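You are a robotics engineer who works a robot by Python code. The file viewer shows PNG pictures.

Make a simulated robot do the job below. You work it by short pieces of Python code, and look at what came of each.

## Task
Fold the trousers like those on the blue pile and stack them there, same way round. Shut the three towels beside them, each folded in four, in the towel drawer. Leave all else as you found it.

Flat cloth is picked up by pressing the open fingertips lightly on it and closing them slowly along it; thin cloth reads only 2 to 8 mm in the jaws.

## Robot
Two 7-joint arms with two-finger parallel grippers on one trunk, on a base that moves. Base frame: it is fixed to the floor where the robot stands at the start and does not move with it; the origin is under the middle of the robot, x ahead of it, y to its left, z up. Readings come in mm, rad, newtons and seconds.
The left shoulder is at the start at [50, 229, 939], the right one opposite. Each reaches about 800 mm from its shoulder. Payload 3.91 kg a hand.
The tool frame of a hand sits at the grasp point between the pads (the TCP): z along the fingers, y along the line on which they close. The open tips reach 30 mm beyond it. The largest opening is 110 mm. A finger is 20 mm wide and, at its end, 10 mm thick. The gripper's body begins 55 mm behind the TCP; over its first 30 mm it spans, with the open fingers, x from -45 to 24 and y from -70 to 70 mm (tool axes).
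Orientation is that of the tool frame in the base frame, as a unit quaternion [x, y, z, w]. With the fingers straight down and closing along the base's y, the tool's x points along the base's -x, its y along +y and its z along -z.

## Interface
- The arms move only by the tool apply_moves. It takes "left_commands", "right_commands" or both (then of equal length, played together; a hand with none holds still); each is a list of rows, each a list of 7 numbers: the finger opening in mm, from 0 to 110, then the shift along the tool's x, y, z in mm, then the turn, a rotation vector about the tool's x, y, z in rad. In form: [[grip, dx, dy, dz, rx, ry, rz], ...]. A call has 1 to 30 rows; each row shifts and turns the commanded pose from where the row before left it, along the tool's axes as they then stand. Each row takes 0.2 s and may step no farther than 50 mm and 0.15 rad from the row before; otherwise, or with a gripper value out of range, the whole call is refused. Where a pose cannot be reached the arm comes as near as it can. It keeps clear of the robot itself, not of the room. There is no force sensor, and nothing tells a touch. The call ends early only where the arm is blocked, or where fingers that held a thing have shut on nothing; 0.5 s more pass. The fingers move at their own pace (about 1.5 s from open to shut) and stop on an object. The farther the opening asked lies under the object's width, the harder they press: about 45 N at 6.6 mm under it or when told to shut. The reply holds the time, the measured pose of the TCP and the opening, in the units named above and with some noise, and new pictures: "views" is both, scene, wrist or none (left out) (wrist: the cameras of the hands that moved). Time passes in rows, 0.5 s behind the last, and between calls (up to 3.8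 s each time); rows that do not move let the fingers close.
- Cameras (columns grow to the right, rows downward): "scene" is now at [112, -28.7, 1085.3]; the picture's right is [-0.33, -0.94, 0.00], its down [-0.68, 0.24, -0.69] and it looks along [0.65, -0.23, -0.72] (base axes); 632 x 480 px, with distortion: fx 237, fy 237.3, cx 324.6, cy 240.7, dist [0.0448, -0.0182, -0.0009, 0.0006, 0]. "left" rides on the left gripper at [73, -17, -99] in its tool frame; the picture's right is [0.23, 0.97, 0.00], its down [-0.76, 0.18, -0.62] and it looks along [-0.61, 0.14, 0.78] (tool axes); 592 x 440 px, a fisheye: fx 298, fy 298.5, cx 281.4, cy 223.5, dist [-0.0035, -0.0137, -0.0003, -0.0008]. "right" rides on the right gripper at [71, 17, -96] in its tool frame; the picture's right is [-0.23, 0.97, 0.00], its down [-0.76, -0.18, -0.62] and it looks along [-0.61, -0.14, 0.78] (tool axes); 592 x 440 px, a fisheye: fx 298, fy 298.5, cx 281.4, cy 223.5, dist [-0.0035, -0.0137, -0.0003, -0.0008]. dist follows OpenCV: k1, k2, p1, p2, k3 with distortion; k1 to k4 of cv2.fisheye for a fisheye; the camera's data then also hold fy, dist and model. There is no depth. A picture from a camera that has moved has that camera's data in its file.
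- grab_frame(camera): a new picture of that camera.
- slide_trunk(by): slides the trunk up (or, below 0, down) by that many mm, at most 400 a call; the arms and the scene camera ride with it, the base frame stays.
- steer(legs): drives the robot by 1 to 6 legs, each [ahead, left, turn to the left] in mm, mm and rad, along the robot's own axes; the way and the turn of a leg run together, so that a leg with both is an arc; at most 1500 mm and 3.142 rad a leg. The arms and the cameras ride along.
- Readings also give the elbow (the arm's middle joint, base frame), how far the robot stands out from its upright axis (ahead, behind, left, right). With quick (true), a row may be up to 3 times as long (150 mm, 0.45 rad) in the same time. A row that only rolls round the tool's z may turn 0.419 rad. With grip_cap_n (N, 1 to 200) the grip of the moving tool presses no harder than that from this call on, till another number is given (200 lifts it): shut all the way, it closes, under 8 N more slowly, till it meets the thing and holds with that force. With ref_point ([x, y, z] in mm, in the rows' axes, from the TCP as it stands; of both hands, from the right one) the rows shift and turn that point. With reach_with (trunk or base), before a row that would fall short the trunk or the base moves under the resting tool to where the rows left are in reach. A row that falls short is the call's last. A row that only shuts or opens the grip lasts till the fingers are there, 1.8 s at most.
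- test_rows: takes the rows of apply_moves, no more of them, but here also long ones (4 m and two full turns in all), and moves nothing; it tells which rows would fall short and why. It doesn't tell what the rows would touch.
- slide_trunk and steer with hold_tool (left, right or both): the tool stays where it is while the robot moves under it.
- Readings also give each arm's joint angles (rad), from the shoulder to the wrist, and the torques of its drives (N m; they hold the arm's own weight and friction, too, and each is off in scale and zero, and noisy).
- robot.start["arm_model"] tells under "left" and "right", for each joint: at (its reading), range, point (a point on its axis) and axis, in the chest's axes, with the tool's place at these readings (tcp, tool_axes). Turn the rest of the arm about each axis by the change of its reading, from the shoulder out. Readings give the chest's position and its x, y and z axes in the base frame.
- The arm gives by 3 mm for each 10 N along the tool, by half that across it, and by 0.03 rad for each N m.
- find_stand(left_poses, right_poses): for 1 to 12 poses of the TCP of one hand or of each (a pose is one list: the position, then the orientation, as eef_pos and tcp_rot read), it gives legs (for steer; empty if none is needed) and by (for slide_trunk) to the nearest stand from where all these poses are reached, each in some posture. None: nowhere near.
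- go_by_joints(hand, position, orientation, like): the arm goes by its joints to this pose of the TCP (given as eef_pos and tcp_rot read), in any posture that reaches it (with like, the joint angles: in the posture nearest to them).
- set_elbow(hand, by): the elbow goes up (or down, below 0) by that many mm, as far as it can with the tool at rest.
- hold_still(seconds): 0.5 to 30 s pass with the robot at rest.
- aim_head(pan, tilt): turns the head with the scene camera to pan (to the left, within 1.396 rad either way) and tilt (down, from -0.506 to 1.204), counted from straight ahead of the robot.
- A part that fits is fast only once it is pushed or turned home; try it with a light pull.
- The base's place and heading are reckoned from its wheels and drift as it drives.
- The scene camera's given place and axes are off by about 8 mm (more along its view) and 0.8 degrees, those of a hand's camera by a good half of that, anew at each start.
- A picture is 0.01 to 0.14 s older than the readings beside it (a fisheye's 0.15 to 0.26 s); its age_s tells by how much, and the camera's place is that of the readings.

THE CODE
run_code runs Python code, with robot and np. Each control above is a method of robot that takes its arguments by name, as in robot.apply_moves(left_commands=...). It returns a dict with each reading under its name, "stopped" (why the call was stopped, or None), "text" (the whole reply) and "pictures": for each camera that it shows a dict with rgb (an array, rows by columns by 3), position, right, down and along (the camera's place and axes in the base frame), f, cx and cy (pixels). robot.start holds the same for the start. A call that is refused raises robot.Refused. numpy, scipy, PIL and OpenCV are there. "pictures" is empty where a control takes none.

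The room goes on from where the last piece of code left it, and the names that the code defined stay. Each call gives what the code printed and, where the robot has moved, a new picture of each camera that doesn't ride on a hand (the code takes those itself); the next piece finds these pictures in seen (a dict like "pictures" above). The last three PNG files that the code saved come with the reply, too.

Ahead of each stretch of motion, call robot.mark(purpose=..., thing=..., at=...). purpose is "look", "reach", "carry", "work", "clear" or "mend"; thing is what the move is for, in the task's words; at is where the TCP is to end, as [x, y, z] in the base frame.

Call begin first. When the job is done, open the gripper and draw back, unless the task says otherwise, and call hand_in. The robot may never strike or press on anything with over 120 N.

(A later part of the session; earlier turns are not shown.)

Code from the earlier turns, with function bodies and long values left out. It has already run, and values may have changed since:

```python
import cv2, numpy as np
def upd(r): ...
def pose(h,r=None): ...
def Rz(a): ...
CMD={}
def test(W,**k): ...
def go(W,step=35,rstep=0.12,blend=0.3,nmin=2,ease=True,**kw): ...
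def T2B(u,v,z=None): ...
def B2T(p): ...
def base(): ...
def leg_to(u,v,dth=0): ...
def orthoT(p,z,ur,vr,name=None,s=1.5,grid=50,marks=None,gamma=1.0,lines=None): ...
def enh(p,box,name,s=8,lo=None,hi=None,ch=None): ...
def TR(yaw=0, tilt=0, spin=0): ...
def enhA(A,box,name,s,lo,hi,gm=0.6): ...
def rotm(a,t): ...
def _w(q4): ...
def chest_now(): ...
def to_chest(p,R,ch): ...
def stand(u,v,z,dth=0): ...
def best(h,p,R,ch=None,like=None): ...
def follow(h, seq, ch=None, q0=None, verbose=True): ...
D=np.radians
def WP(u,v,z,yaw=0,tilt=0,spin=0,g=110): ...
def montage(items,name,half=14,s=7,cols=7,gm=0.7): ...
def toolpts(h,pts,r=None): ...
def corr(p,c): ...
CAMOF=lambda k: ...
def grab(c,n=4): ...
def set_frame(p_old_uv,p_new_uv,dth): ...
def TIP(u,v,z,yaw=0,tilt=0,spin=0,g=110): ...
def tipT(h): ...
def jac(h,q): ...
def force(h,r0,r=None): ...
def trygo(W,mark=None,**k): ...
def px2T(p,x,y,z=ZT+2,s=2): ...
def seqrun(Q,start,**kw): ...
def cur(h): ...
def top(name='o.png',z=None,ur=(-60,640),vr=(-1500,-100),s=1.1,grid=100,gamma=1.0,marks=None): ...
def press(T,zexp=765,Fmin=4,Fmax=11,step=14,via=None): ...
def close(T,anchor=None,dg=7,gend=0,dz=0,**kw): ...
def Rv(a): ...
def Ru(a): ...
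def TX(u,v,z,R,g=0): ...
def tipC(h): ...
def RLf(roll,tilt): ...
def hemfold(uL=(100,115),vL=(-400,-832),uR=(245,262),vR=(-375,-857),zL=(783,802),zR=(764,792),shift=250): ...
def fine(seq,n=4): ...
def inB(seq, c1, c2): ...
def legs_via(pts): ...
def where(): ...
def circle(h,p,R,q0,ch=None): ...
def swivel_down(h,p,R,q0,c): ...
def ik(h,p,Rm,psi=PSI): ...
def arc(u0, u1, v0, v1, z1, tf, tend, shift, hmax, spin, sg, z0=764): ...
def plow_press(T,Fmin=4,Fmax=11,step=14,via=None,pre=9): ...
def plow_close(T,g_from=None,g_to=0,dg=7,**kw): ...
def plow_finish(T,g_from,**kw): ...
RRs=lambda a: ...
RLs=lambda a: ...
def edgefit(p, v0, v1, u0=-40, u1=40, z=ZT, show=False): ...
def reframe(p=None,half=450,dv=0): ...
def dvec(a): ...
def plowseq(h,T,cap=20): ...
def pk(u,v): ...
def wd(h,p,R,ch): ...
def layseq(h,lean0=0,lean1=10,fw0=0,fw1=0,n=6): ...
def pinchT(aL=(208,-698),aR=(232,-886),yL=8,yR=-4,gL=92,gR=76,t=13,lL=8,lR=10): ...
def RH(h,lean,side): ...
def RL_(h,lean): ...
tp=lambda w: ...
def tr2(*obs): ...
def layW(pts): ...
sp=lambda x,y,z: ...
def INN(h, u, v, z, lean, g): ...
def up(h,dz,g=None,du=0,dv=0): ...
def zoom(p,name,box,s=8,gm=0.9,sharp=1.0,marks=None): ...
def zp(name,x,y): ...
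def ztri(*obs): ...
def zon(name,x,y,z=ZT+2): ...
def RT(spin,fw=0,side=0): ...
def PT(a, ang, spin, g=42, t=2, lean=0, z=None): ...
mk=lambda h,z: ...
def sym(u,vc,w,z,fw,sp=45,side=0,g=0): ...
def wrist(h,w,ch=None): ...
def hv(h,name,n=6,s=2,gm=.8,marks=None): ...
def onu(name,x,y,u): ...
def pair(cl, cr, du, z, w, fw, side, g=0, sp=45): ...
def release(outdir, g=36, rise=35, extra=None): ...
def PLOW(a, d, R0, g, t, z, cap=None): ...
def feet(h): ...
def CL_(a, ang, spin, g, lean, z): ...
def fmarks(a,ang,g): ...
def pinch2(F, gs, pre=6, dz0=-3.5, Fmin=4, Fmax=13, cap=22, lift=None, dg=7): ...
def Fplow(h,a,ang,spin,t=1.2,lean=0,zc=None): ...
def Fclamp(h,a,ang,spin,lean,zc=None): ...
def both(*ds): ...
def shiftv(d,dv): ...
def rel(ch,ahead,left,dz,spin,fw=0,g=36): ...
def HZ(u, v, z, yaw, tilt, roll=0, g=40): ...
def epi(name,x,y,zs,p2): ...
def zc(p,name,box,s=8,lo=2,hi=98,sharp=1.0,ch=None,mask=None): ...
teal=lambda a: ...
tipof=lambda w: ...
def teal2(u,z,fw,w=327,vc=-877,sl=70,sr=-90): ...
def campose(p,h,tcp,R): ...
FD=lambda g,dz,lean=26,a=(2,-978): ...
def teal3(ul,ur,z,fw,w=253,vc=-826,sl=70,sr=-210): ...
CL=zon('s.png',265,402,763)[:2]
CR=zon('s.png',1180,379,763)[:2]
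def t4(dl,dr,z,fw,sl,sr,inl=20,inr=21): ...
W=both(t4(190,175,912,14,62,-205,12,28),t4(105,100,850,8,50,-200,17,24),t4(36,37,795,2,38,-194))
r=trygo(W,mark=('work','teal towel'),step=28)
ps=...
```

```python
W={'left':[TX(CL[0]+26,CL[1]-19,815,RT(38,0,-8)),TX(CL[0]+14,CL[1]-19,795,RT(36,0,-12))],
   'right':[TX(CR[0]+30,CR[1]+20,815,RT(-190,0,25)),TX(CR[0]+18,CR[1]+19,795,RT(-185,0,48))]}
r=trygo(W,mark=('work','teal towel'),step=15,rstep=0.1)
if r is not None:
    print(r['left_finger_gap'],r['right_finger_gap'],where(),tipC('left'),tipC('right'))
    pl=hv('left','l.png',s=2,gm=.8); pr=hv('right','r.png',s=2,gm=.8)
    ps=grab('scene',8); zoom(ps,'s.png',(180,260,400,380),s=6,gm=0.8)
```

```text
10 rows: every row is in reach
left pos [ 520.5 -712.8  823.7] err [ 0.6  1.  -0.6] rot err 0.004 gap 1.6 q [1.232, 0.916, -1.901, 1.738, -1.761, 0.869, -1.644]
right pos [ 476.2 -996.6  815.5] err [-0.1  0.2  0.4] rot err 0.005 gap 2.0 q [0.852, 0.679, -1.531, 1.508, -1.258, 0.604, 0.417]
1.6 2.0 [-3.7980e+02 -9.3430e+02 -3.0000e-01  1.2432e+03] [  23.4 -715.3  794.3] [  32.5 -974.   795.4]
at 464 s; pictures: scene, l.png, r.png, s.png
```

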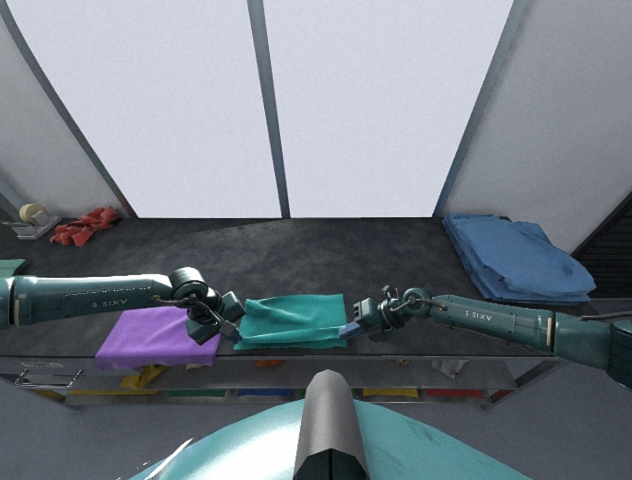

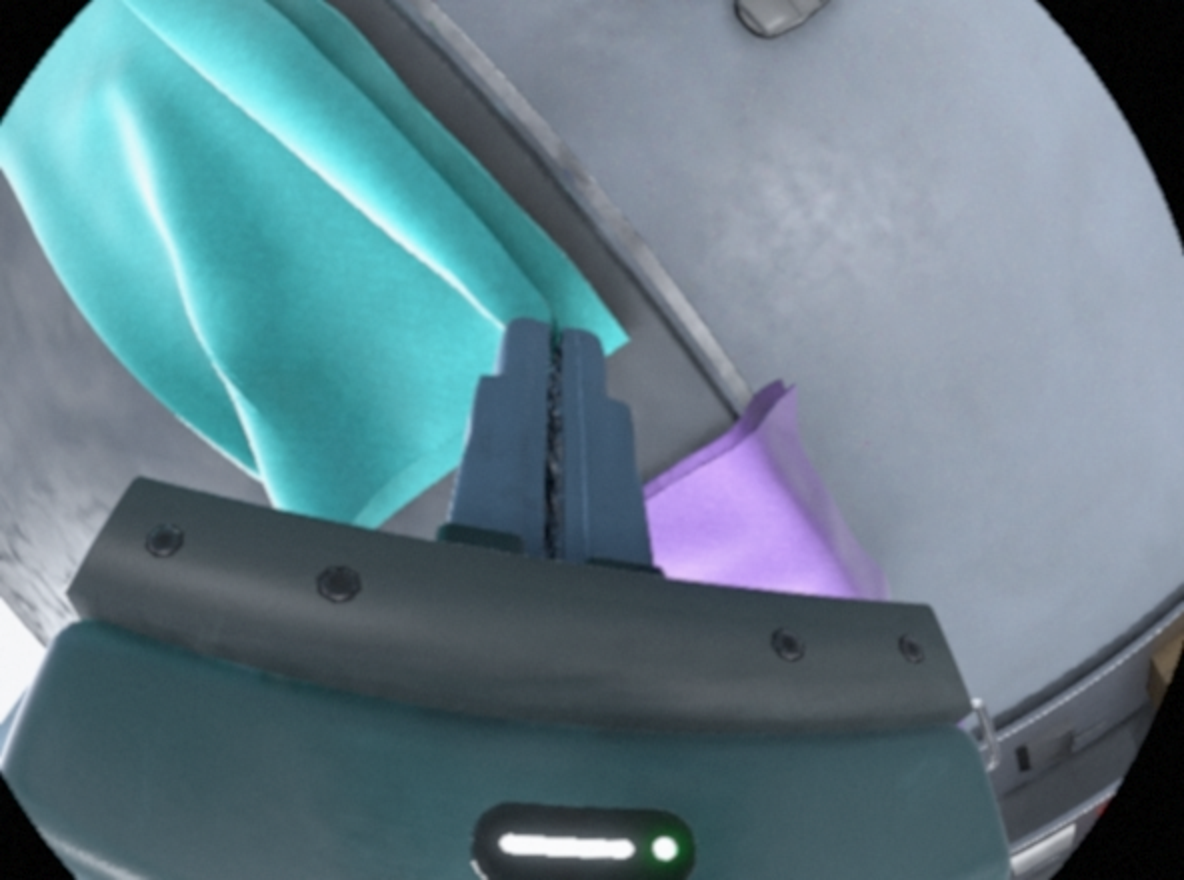

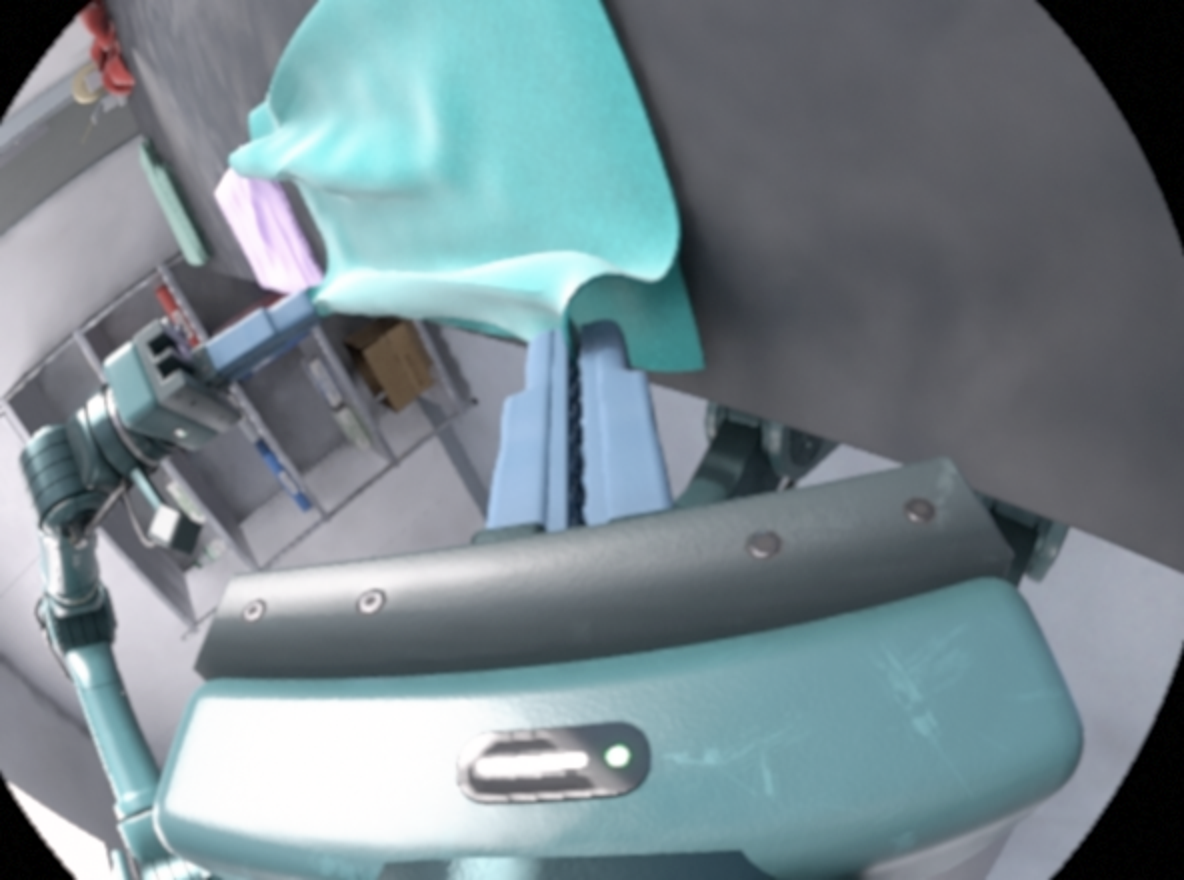

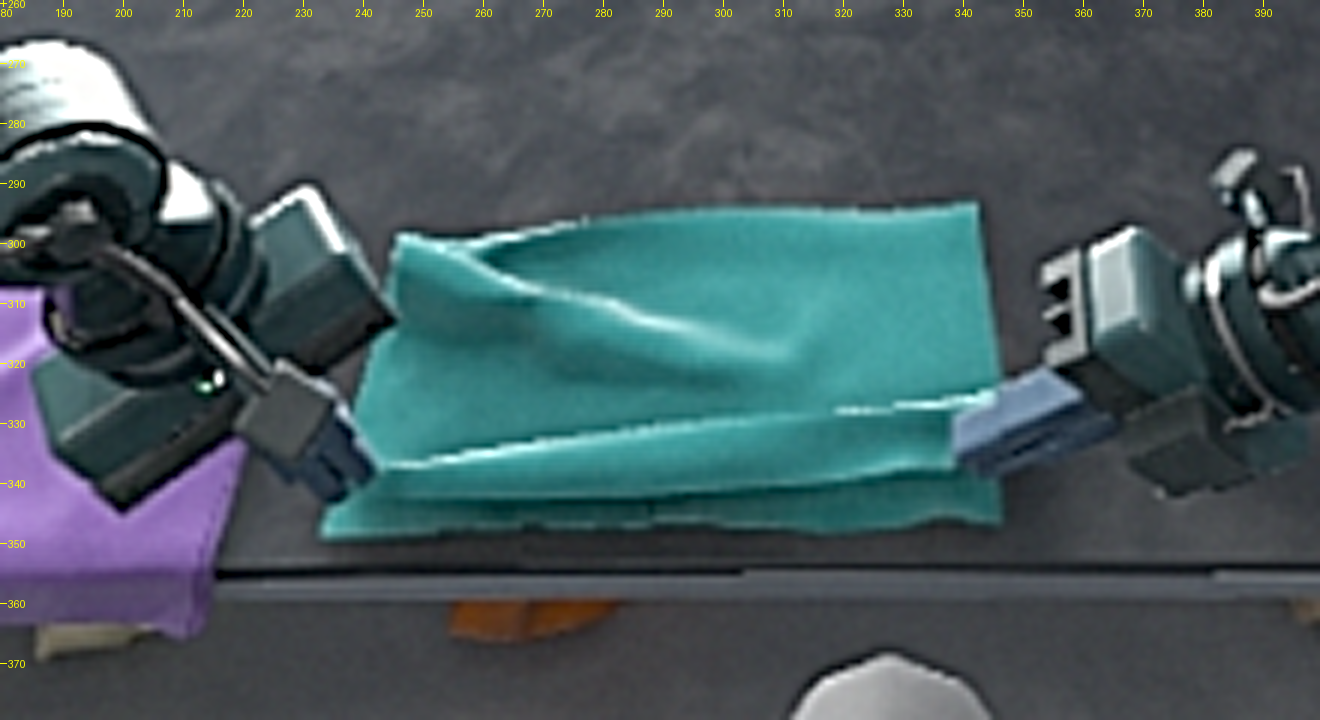

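```python
for xy,z in [((400,235),785),((480,245),772),((720,207),772),((975,204),772)]: print(zon('s.png',*xy,z))
print(ztri(('s.png',400,235),('r.png',232,160)),ztri(('s.png',997,392),('r.png',668,278)))
print('corners',zon('l.png',629,341,763),zon('r.png',705,371,763))
```

```text
[ 148.1 -702.3  785. ]
[ 150.6 -738.7  772. ]
[ 172.3 -857.4  772. ]
[ 173.6 -988.7  772. ]
(array([ 134.3, -708.9,  799.4]), [[0.0, 1.2], [-2.3, -1.1]]) (array([  58. , -996.7,  785.4]), [[2.0, 2.1], [-14.0, -8.5]])
corners [  11.1 -700.2  763. ] [  11. -987.  763.]
at 464 s; pictures: none, as the robot has not moved
```

```python
CL=np.array([10,-699.]); CR=np.array([12.5,-991.])
def t5(dl,dr,h,fwl,sl,RR,inl=18,inr=19): 
    return {'left':TX(CL[0]+dl,CL[1]-inl,762+h,RT(sl,fwl,-10)),'right':TX(CR[0]+dr,CR[1]+inr,762+h,RR)}
Ra=Rz(D(-18))*RT(-182,-62,74); Rm=Rz(D(-8))*RT(-182,-42,66); Rl=RT(-183,-22,56)
W1=both(t5(60,62,100,0,40,Rm),t5(120,120,150,4,48,Ra),t5(192,192,160,10,55,Ra))
for w in W1['right']: print(best('right',w[0],w[1])[:90])
W2=both(t5(110,112,128,4,48,Ra),t5(52,54,75,0,40,Rl),t5(22,24,34,0,36,RT(-185,0,48)))
r=test({h:W1[h]+W2[h] for h in W1},step=28,rstep=0.11)
```

```text
d 538 | m 0.97 q [ 0.95  0.57 -1.58  1.12 -0.4   1.    0.38] el [ 270. -380. -158.] | m -1
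d 542 | m 0.98 q [ 0.98  0.58 -1.58  1.09 -0.08  0.93  0.59] el [ 275. -382. -150.] | m -1
d 598 | m 0.71 q [ 1.06  0.31 -1.59  0.55 -0.07  1.21  0.65] el [ 313. -304. -147.] | m -1
29 rows: every row is in reach
at 464 s; pictures: scene
```

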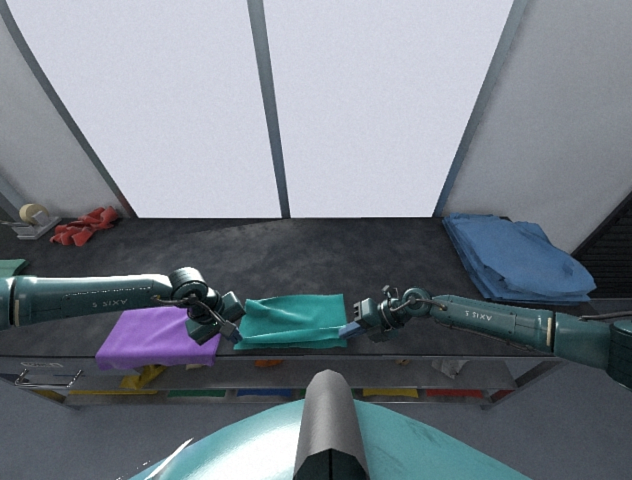

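```python
robot.mark(purpose='mend',thing='teal towel',at=[float(x) for x in W1['left'][-1][0]])
r=go(W1,step=28,rstep=0.11)
pl=hv('left','l.png',s=1.5,gm=.8); pr=hv('right','r.png',s=1.5,gm=.8)
ps=grab('scene',8); zoom(ps,'s.png',(180,220,420,380),s=6,gm=0.8)
```

```text
left pos [ 690.3 -746.7  950.7] err [-0.1  0.8 -0.4] rot err 0.005 gap 1.6 q [1.45, 0.709, -1.73, 1.328, -1.56, 1.073, -1.578]
right pos [  642.1 -1033.3   926.6] err [-0.2  0.1  0.7] rot err 0.006 gap 2.0 q [0.958, 0.295, -1.19, 0.56, -0.473, 1.237, 0.75]
at 468 s; pictures: scene, l.png, r.png, s.png
```

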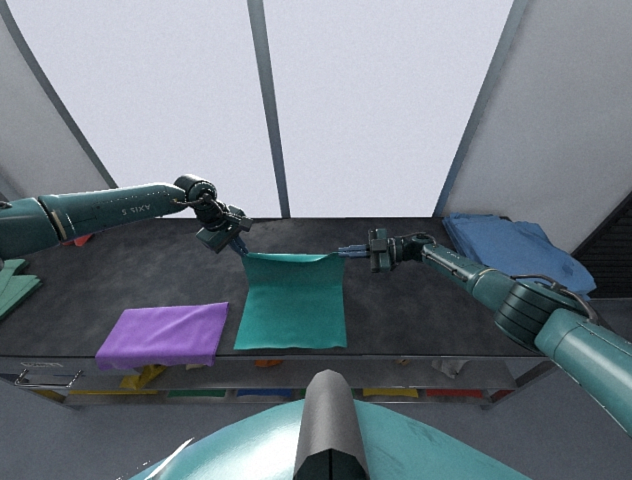

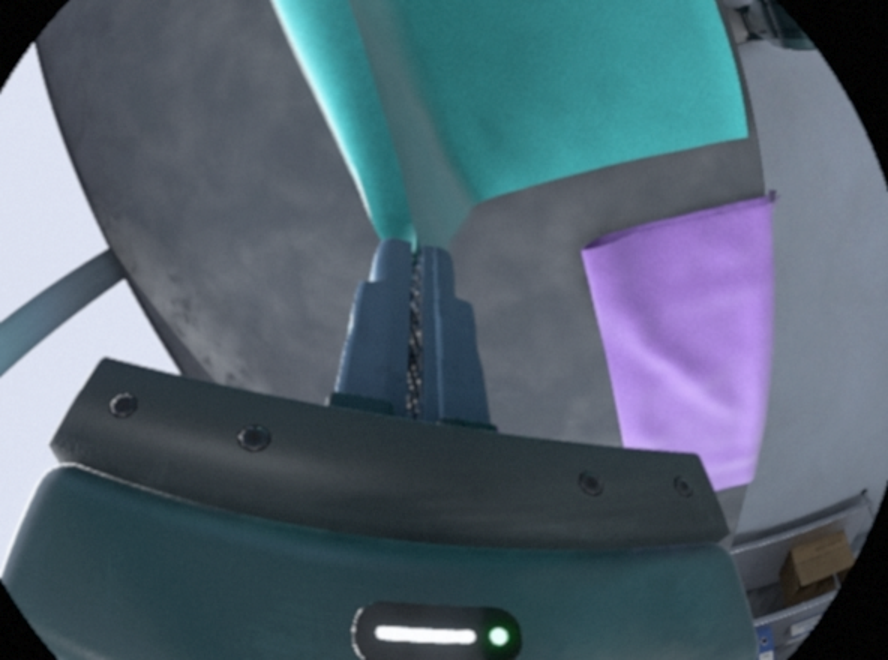

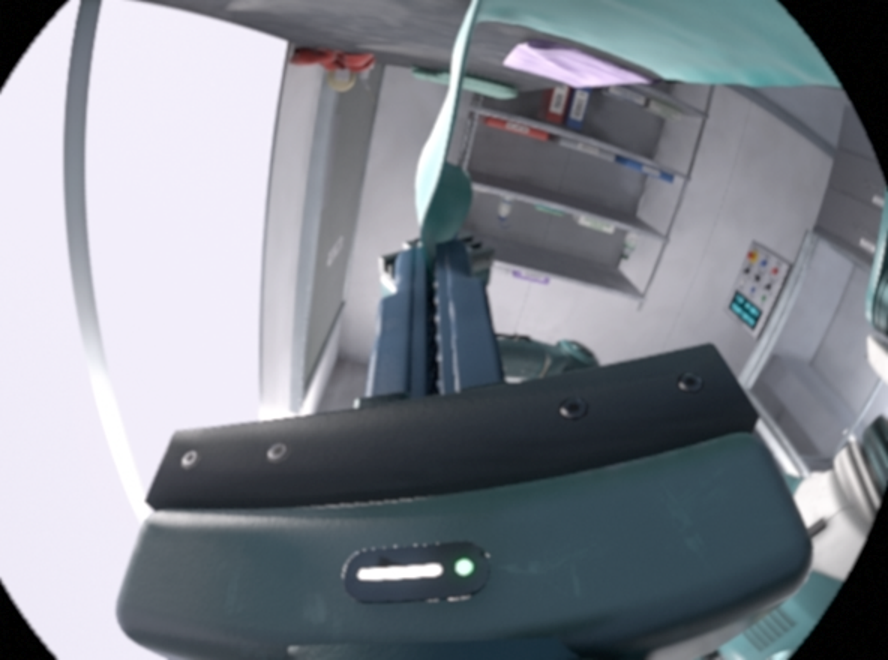

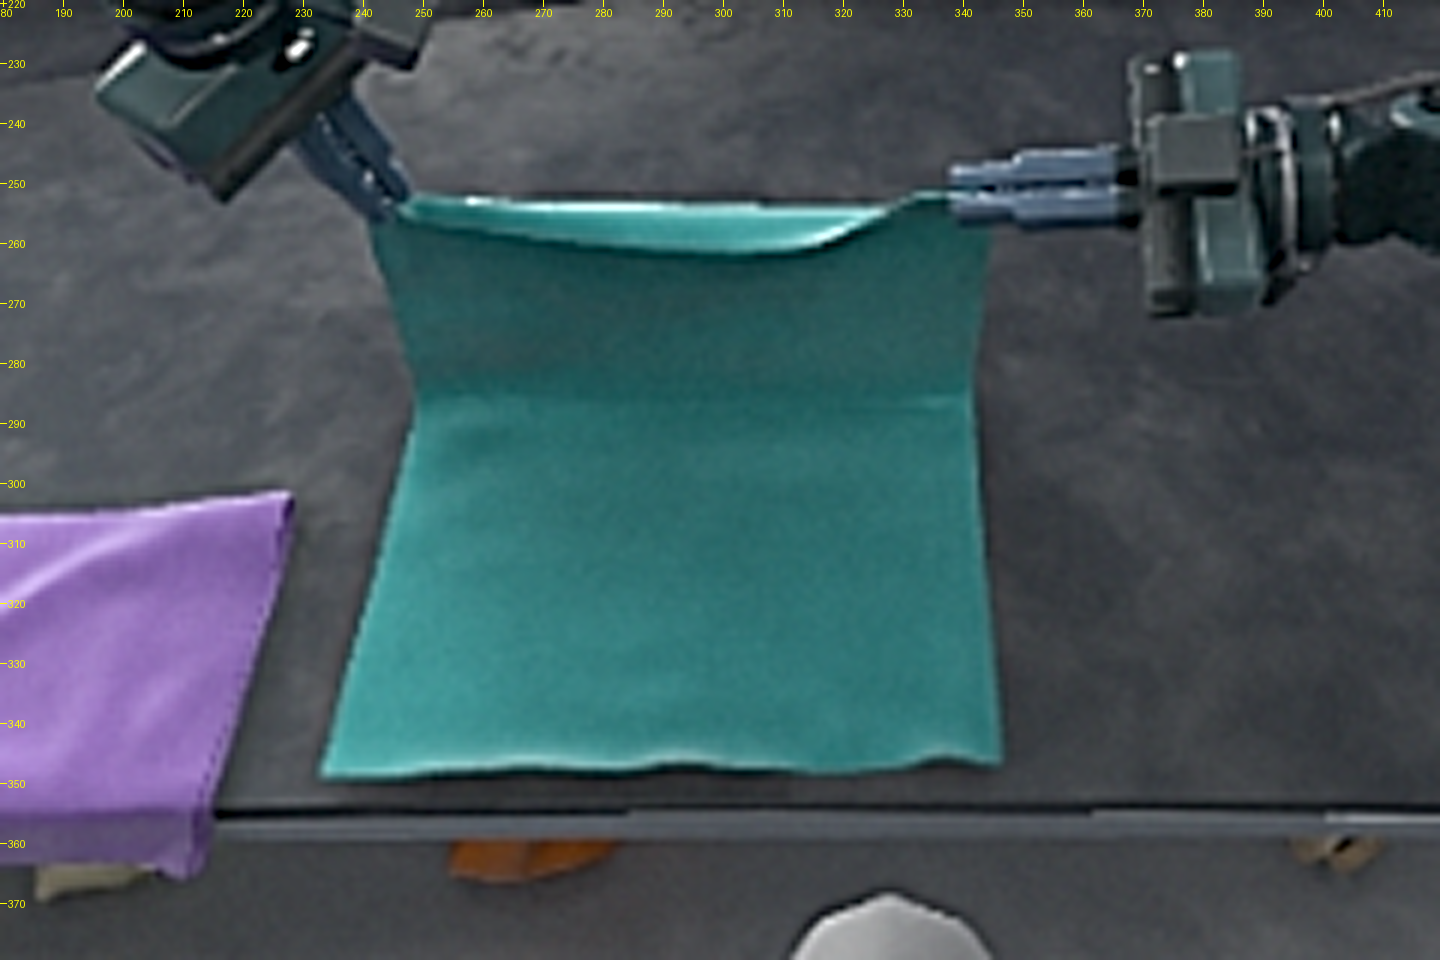

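```python
W2=both(t5(115,117,142,4,48,Ra,16,17),t5(56,58,90,0,40,Rl,15,16),t5(22,24,36,0,36,RT(-185,0,48),15,16))
robot.mark(purpose='work',thing='teal towel',at=[float(x) for x in W2['left'][-1][0]])
r=go(W2,step=22,rstep=0.1)
print(tipC('left'),tipC('right'))
pl=hv('left','l.png',s=2,gm=.8); pr=hv('right','r.png',s=2,gm=.8)
ps=grab('scene',8); zoom(ps,'s.png',(180,260,400,380),s=6,gm=0.8)
```

```text
left pos [ 529.2 -713.4  827.4] err [ 0.3  0.6 -0.1] rot err 0.001 gap 1.6 q [1.265, 0.894, -1.918, 1.726, -1.763, 0.895, -1.627]
right pos [ 480.5 -998.3  818.3] err [0.5 0.1 0.2] rot err 0.004 gap 2.0 q [0.869, 0.679, -1.538, 1.506, -1.244, 0.607, 0.422]
[  32.2 -713.3  797.9] [  37.1 -974.8  798.2]
at 472 s; pictures: scene, l.png, r.png, s.png
```

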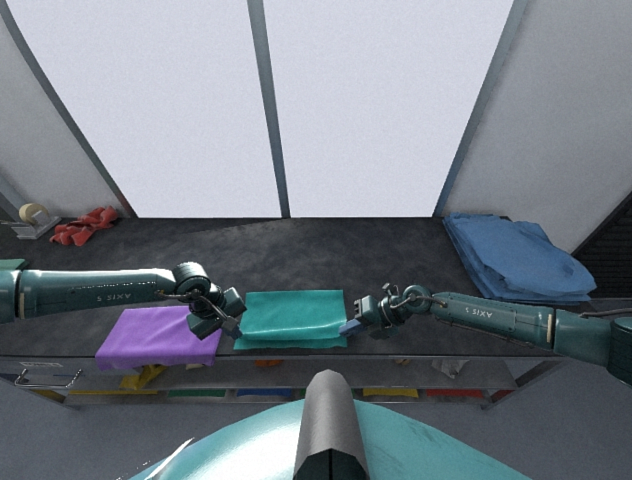

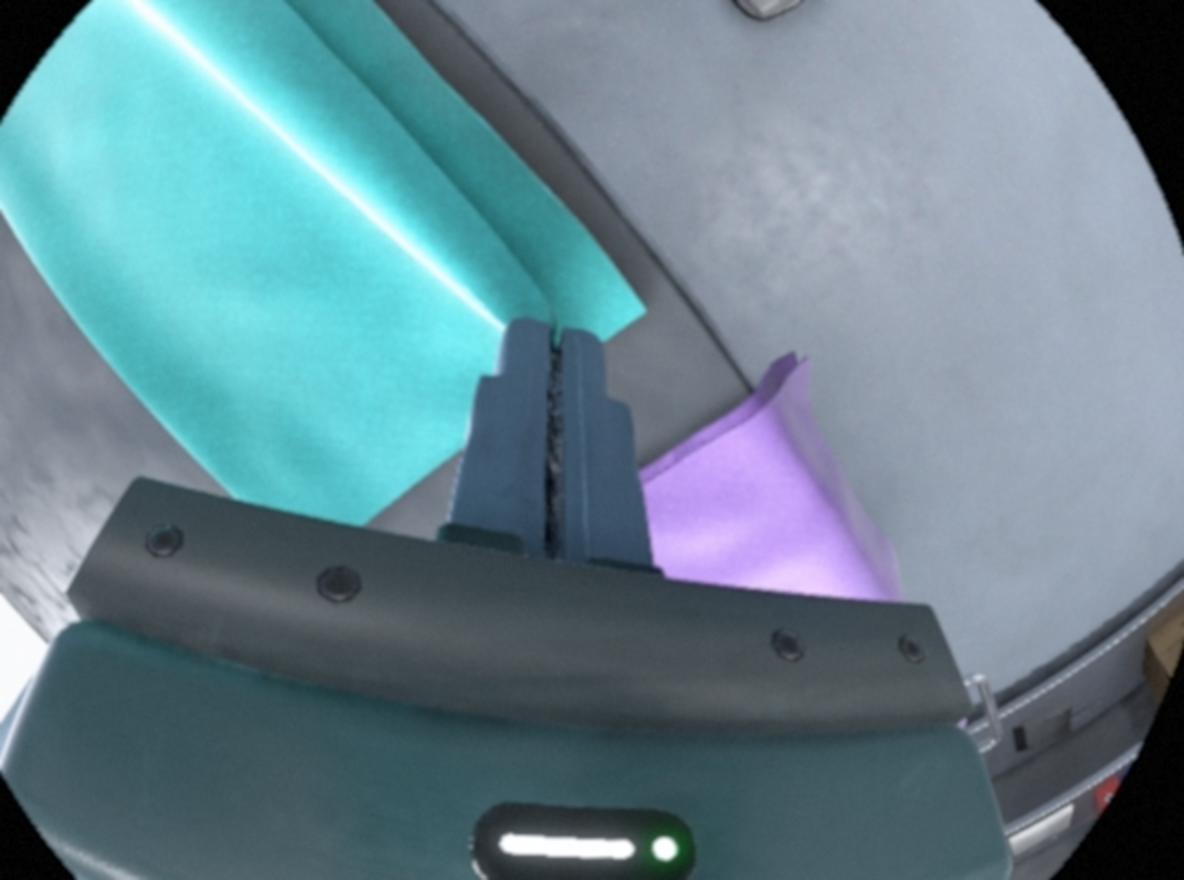

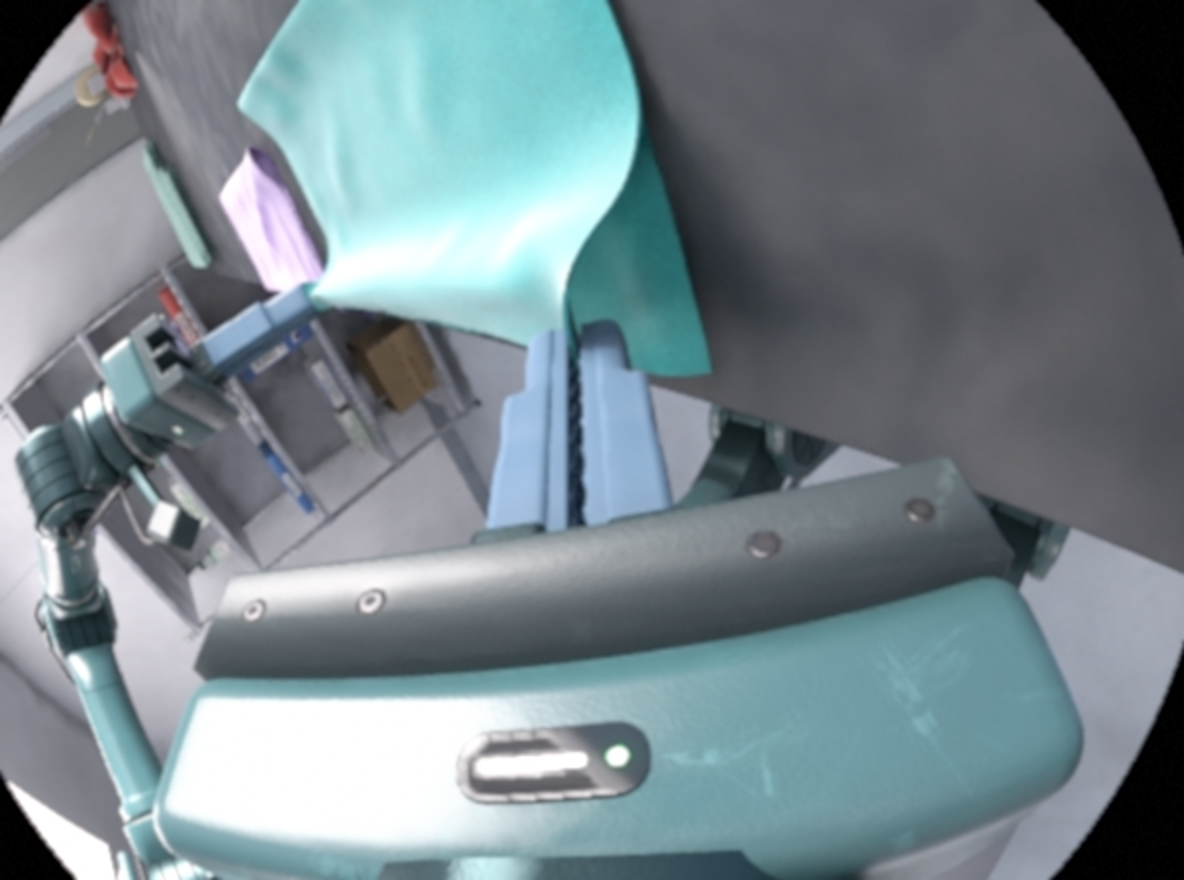

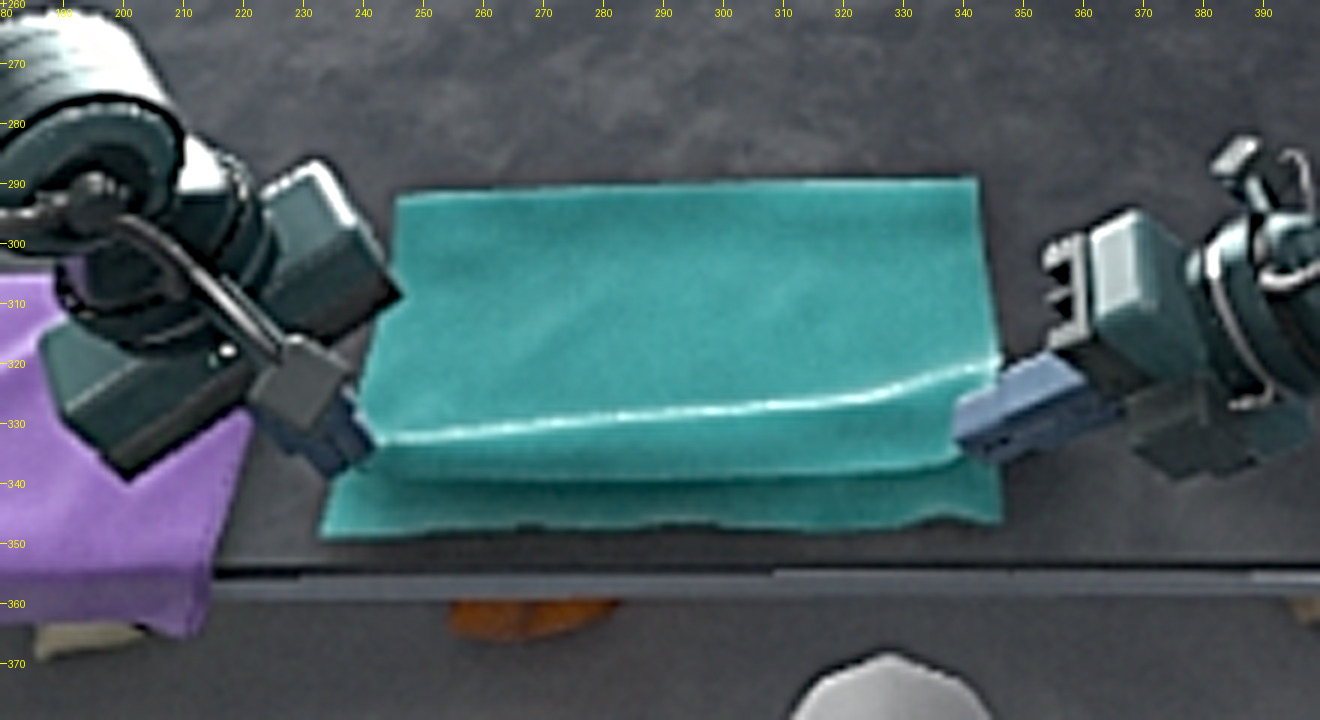

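```python
Rr=RT(-183,0,46)
Wf={'left':TX(CL[0]+12,CL[1]-15,769,RT(36,0,-6)),'right':TX(CR[0]+14,CR[1]+18,774,Rr)}
r=trygo(both(Wf),mark=('work','teal towel'),step=14)
if r is not None:
    W=release({'left':126},g=30,rise=50)
    p,R=cur('right'); yup=R.apply([0,1,0]); yup=yup*np.sign(yup[2]); dvv=np.r_[T2B(0,1)-T2B(0,0),0]
    W['right']=[(p+yup*9,R,20),(p+yup*9-dvv*32+[0,0,2],R,22)]
    robot.mark(purpose='clear',thing='teal towel',at=[float(x) for x in W['left'][-1][0]])
    r=go({h:W[h][:1] for h in W},step=4,ease=False,verbose=False)
    W2={'left':[W['left'][1],(W['left'][1][0]+[0,0,50],W['left'][1][1],36)],'right':[W['right'][1],(W['right'][1][0]-dvv*20+[0,0,70],RT(-175,0,30),36)]}
    r=go(W2,step=25)
    pl=hv('left','l.png',s=1.5,gm=.8); pr=hv('right','r.png',s=2,gm=.8)
    ps=grab('scene',8); zoom(ps,'s.png',(180,260,400,380),s=6,gm=0.8)
```

```text
4 rows: every row is in reach
left pos [ 519.2 -713.2  798.8] err [ 0.5  1.  -0. ] rot err 0.004 gap 1.6 q [1.222, 0.838, -1.951, 1.696, -1.873, 0.897, -1.527]
right pos [ 471.1 -993.5  795.2] err [0.4 0.4 0.4] rot err 0.003 gap 2.0 q [0.846, 0.653, -1.569, 1.482, -1.295, 0.574, 0.41]
left pos [ 510.2 -695.6  899.1] err [-0.4  1.4  0.3] rot err 0.004 gap 36.3 q [1.414, 1.025, -1.908, 1.96, -1.785, 1.082, -1.529]
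right pos [  462.5 -1039.    873.4] err [-0.2 -0.1  0.1] rot err 0.001 gap 34.3 q [1.143, 0.798, -1.693, 1.789, -1.635, 0.789, 0.803]
at 477 s; pictures: scene, l.png, r.png, s.png
```

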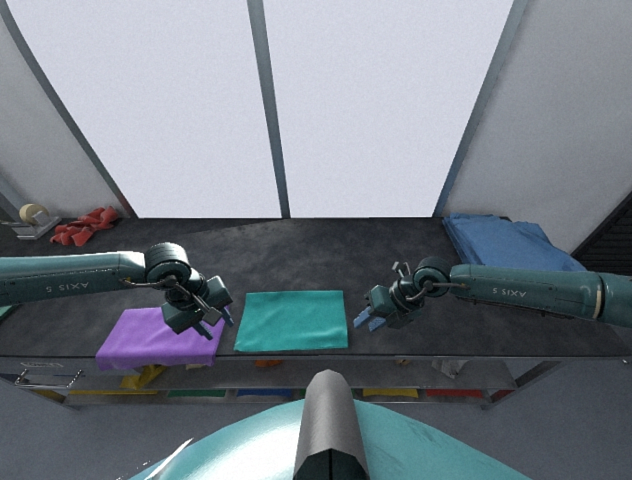

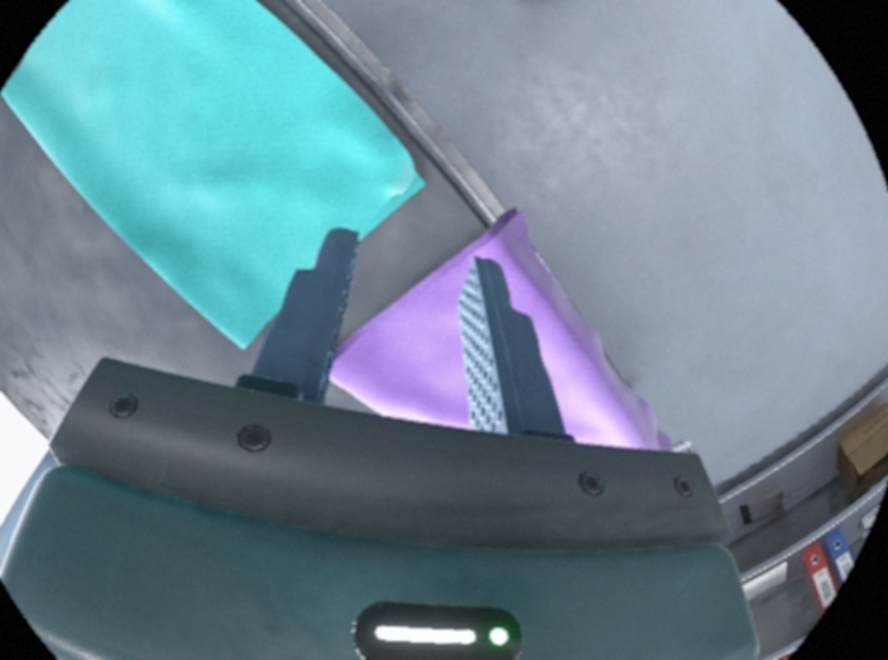

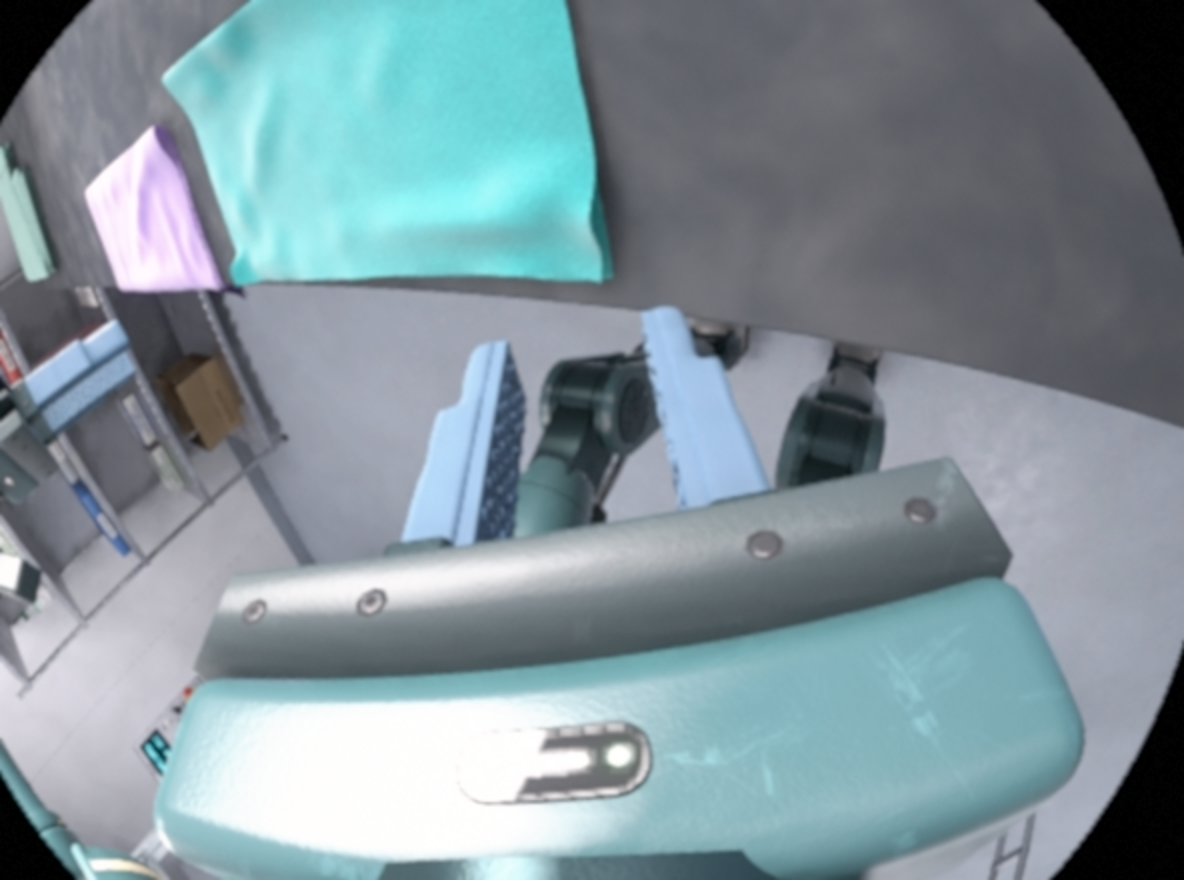

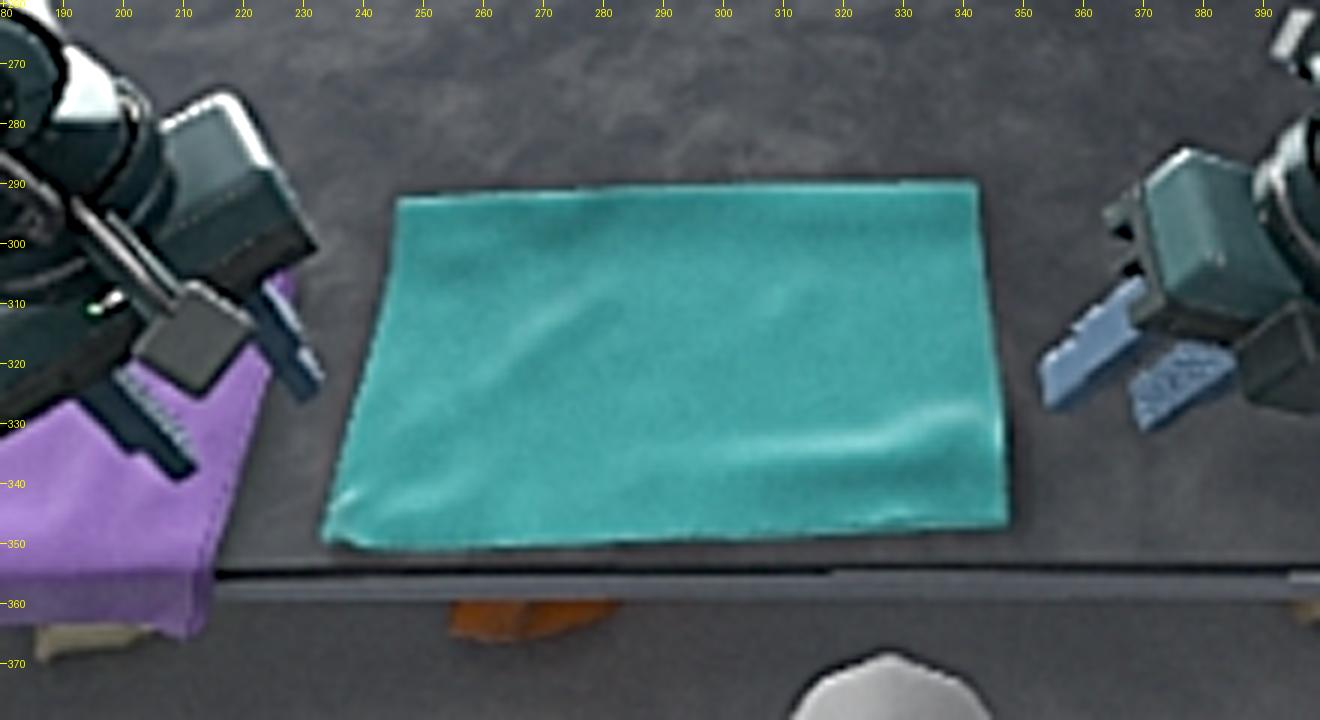

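```python
c1=chest_now(); c2=stand(-374,-300,1090,D(-30))
tgt=TX(352,0,890,RT(180,40,0),45)
print(best('left',tgt[0],tgt[1],c2)[:100])
wl=inB([tgt],c1,c2)[0]
wr=rel(c1,400,-260,-200,-170,10)
W={'left':[wl],'right':[wr]}
r=test(W,step=45,rstep=0.14)
if 'every row is in reach' in r['text']:
    robot.mark(purpose='reach',thing='red towel',at=[float(x) for x in tgt[0]])
    go(W,step=45,rstep=0.14)
    r=upd(robot.steer(legs=legs_via([(-374,-300,-30)]))); print(r['stopped'],where())
    ps=grab('scene',8); c,vm,k,n,N=edgefit(ps,-1100,250); print(c,vm,k,n,N)
    if n>25: set_frame((c,vm),(0,vm),-np.arctan(k))
    print(where(),tipC('left'))
    r=upd(robot.slide_trunk(by=float(1090-where()[3]))); print(r['stopped'],where())
    for h in ('left','right'): CMD[h]=pose(h)
    print(tipC('left'),tipC('right'))
    pl=hv('left','l.png',s=2,gm=.8,n=10)
```

```text
d 446 | m 0.89 q [ 0.24  1.68 -0.44  1.64 -1.96  0.8   0.78] el [ 62. 538.  28.] | m -1.00 q [ 2.3  
23 rows: every row is in reach
left pos [ 652.6 -345.4 1066.9] err [-0.1  1.2  0.3] rot err 0.002 gap 45.2 q [1.454, 1.611, -1.55, 1.635, -2.016, 0.901, 0.724]
right pos [  420.8 -1191.3  1073.5] err [-0.2 -0.2  0.4] rot err 0.006 gap 34.3 q [1.688, 1.169, -1.635, 2.192, -1.653, 1.487, 0.857]
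None [-379.4 -306.4  -29.  1242.1]
1.291044776119403 -451.1641791044776 -0.00138106356547791 67 169
[-380.5 -305.9  -29.1 1242.1] [ 3.4500e+02 -7.0000e-01  1.0437e+03]
None [-380.6 -305.7  -29.1 1089.8]
[344.8   0.  892.8] [-157.7 -730.8  891.7]
at 490 s; pictures: scene, l.png
```

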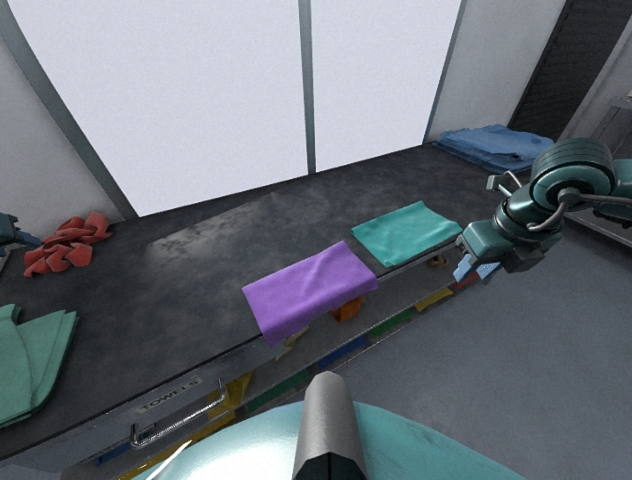

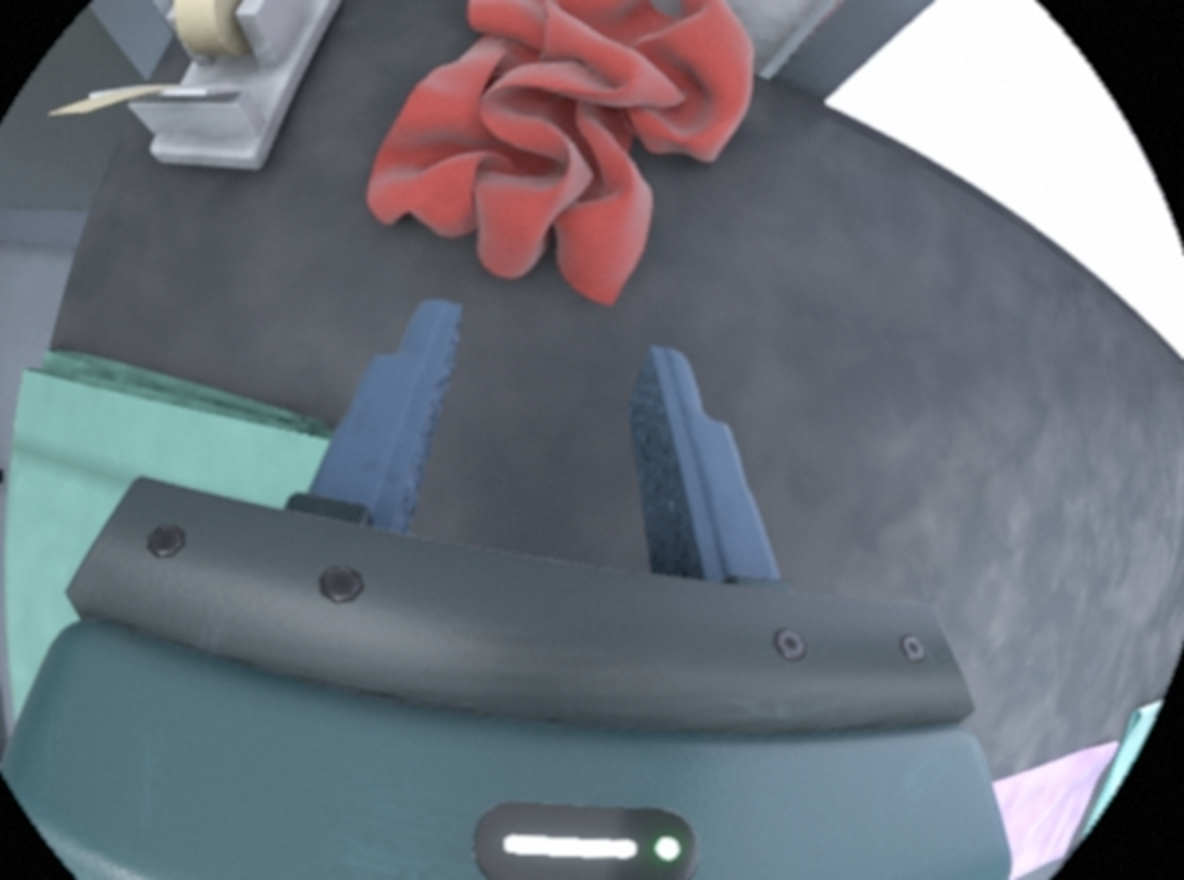

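```python
red=lambda a:(a[...,0]>a[...,1]+25)
pl=grab('left',20); zc(pl,'l.png',(175,0,390,165),s=6.5,mask=red,sharp=1.5,hi=99.5,ch=0)
ps=grab('scene',24); zc(ps,'s.png',(10,200,125,290),s=12,mask=red,sharp=1.2,hi=99.5,ch=0)
```

```text
at 490 s; pictures: l.png, s.png
```

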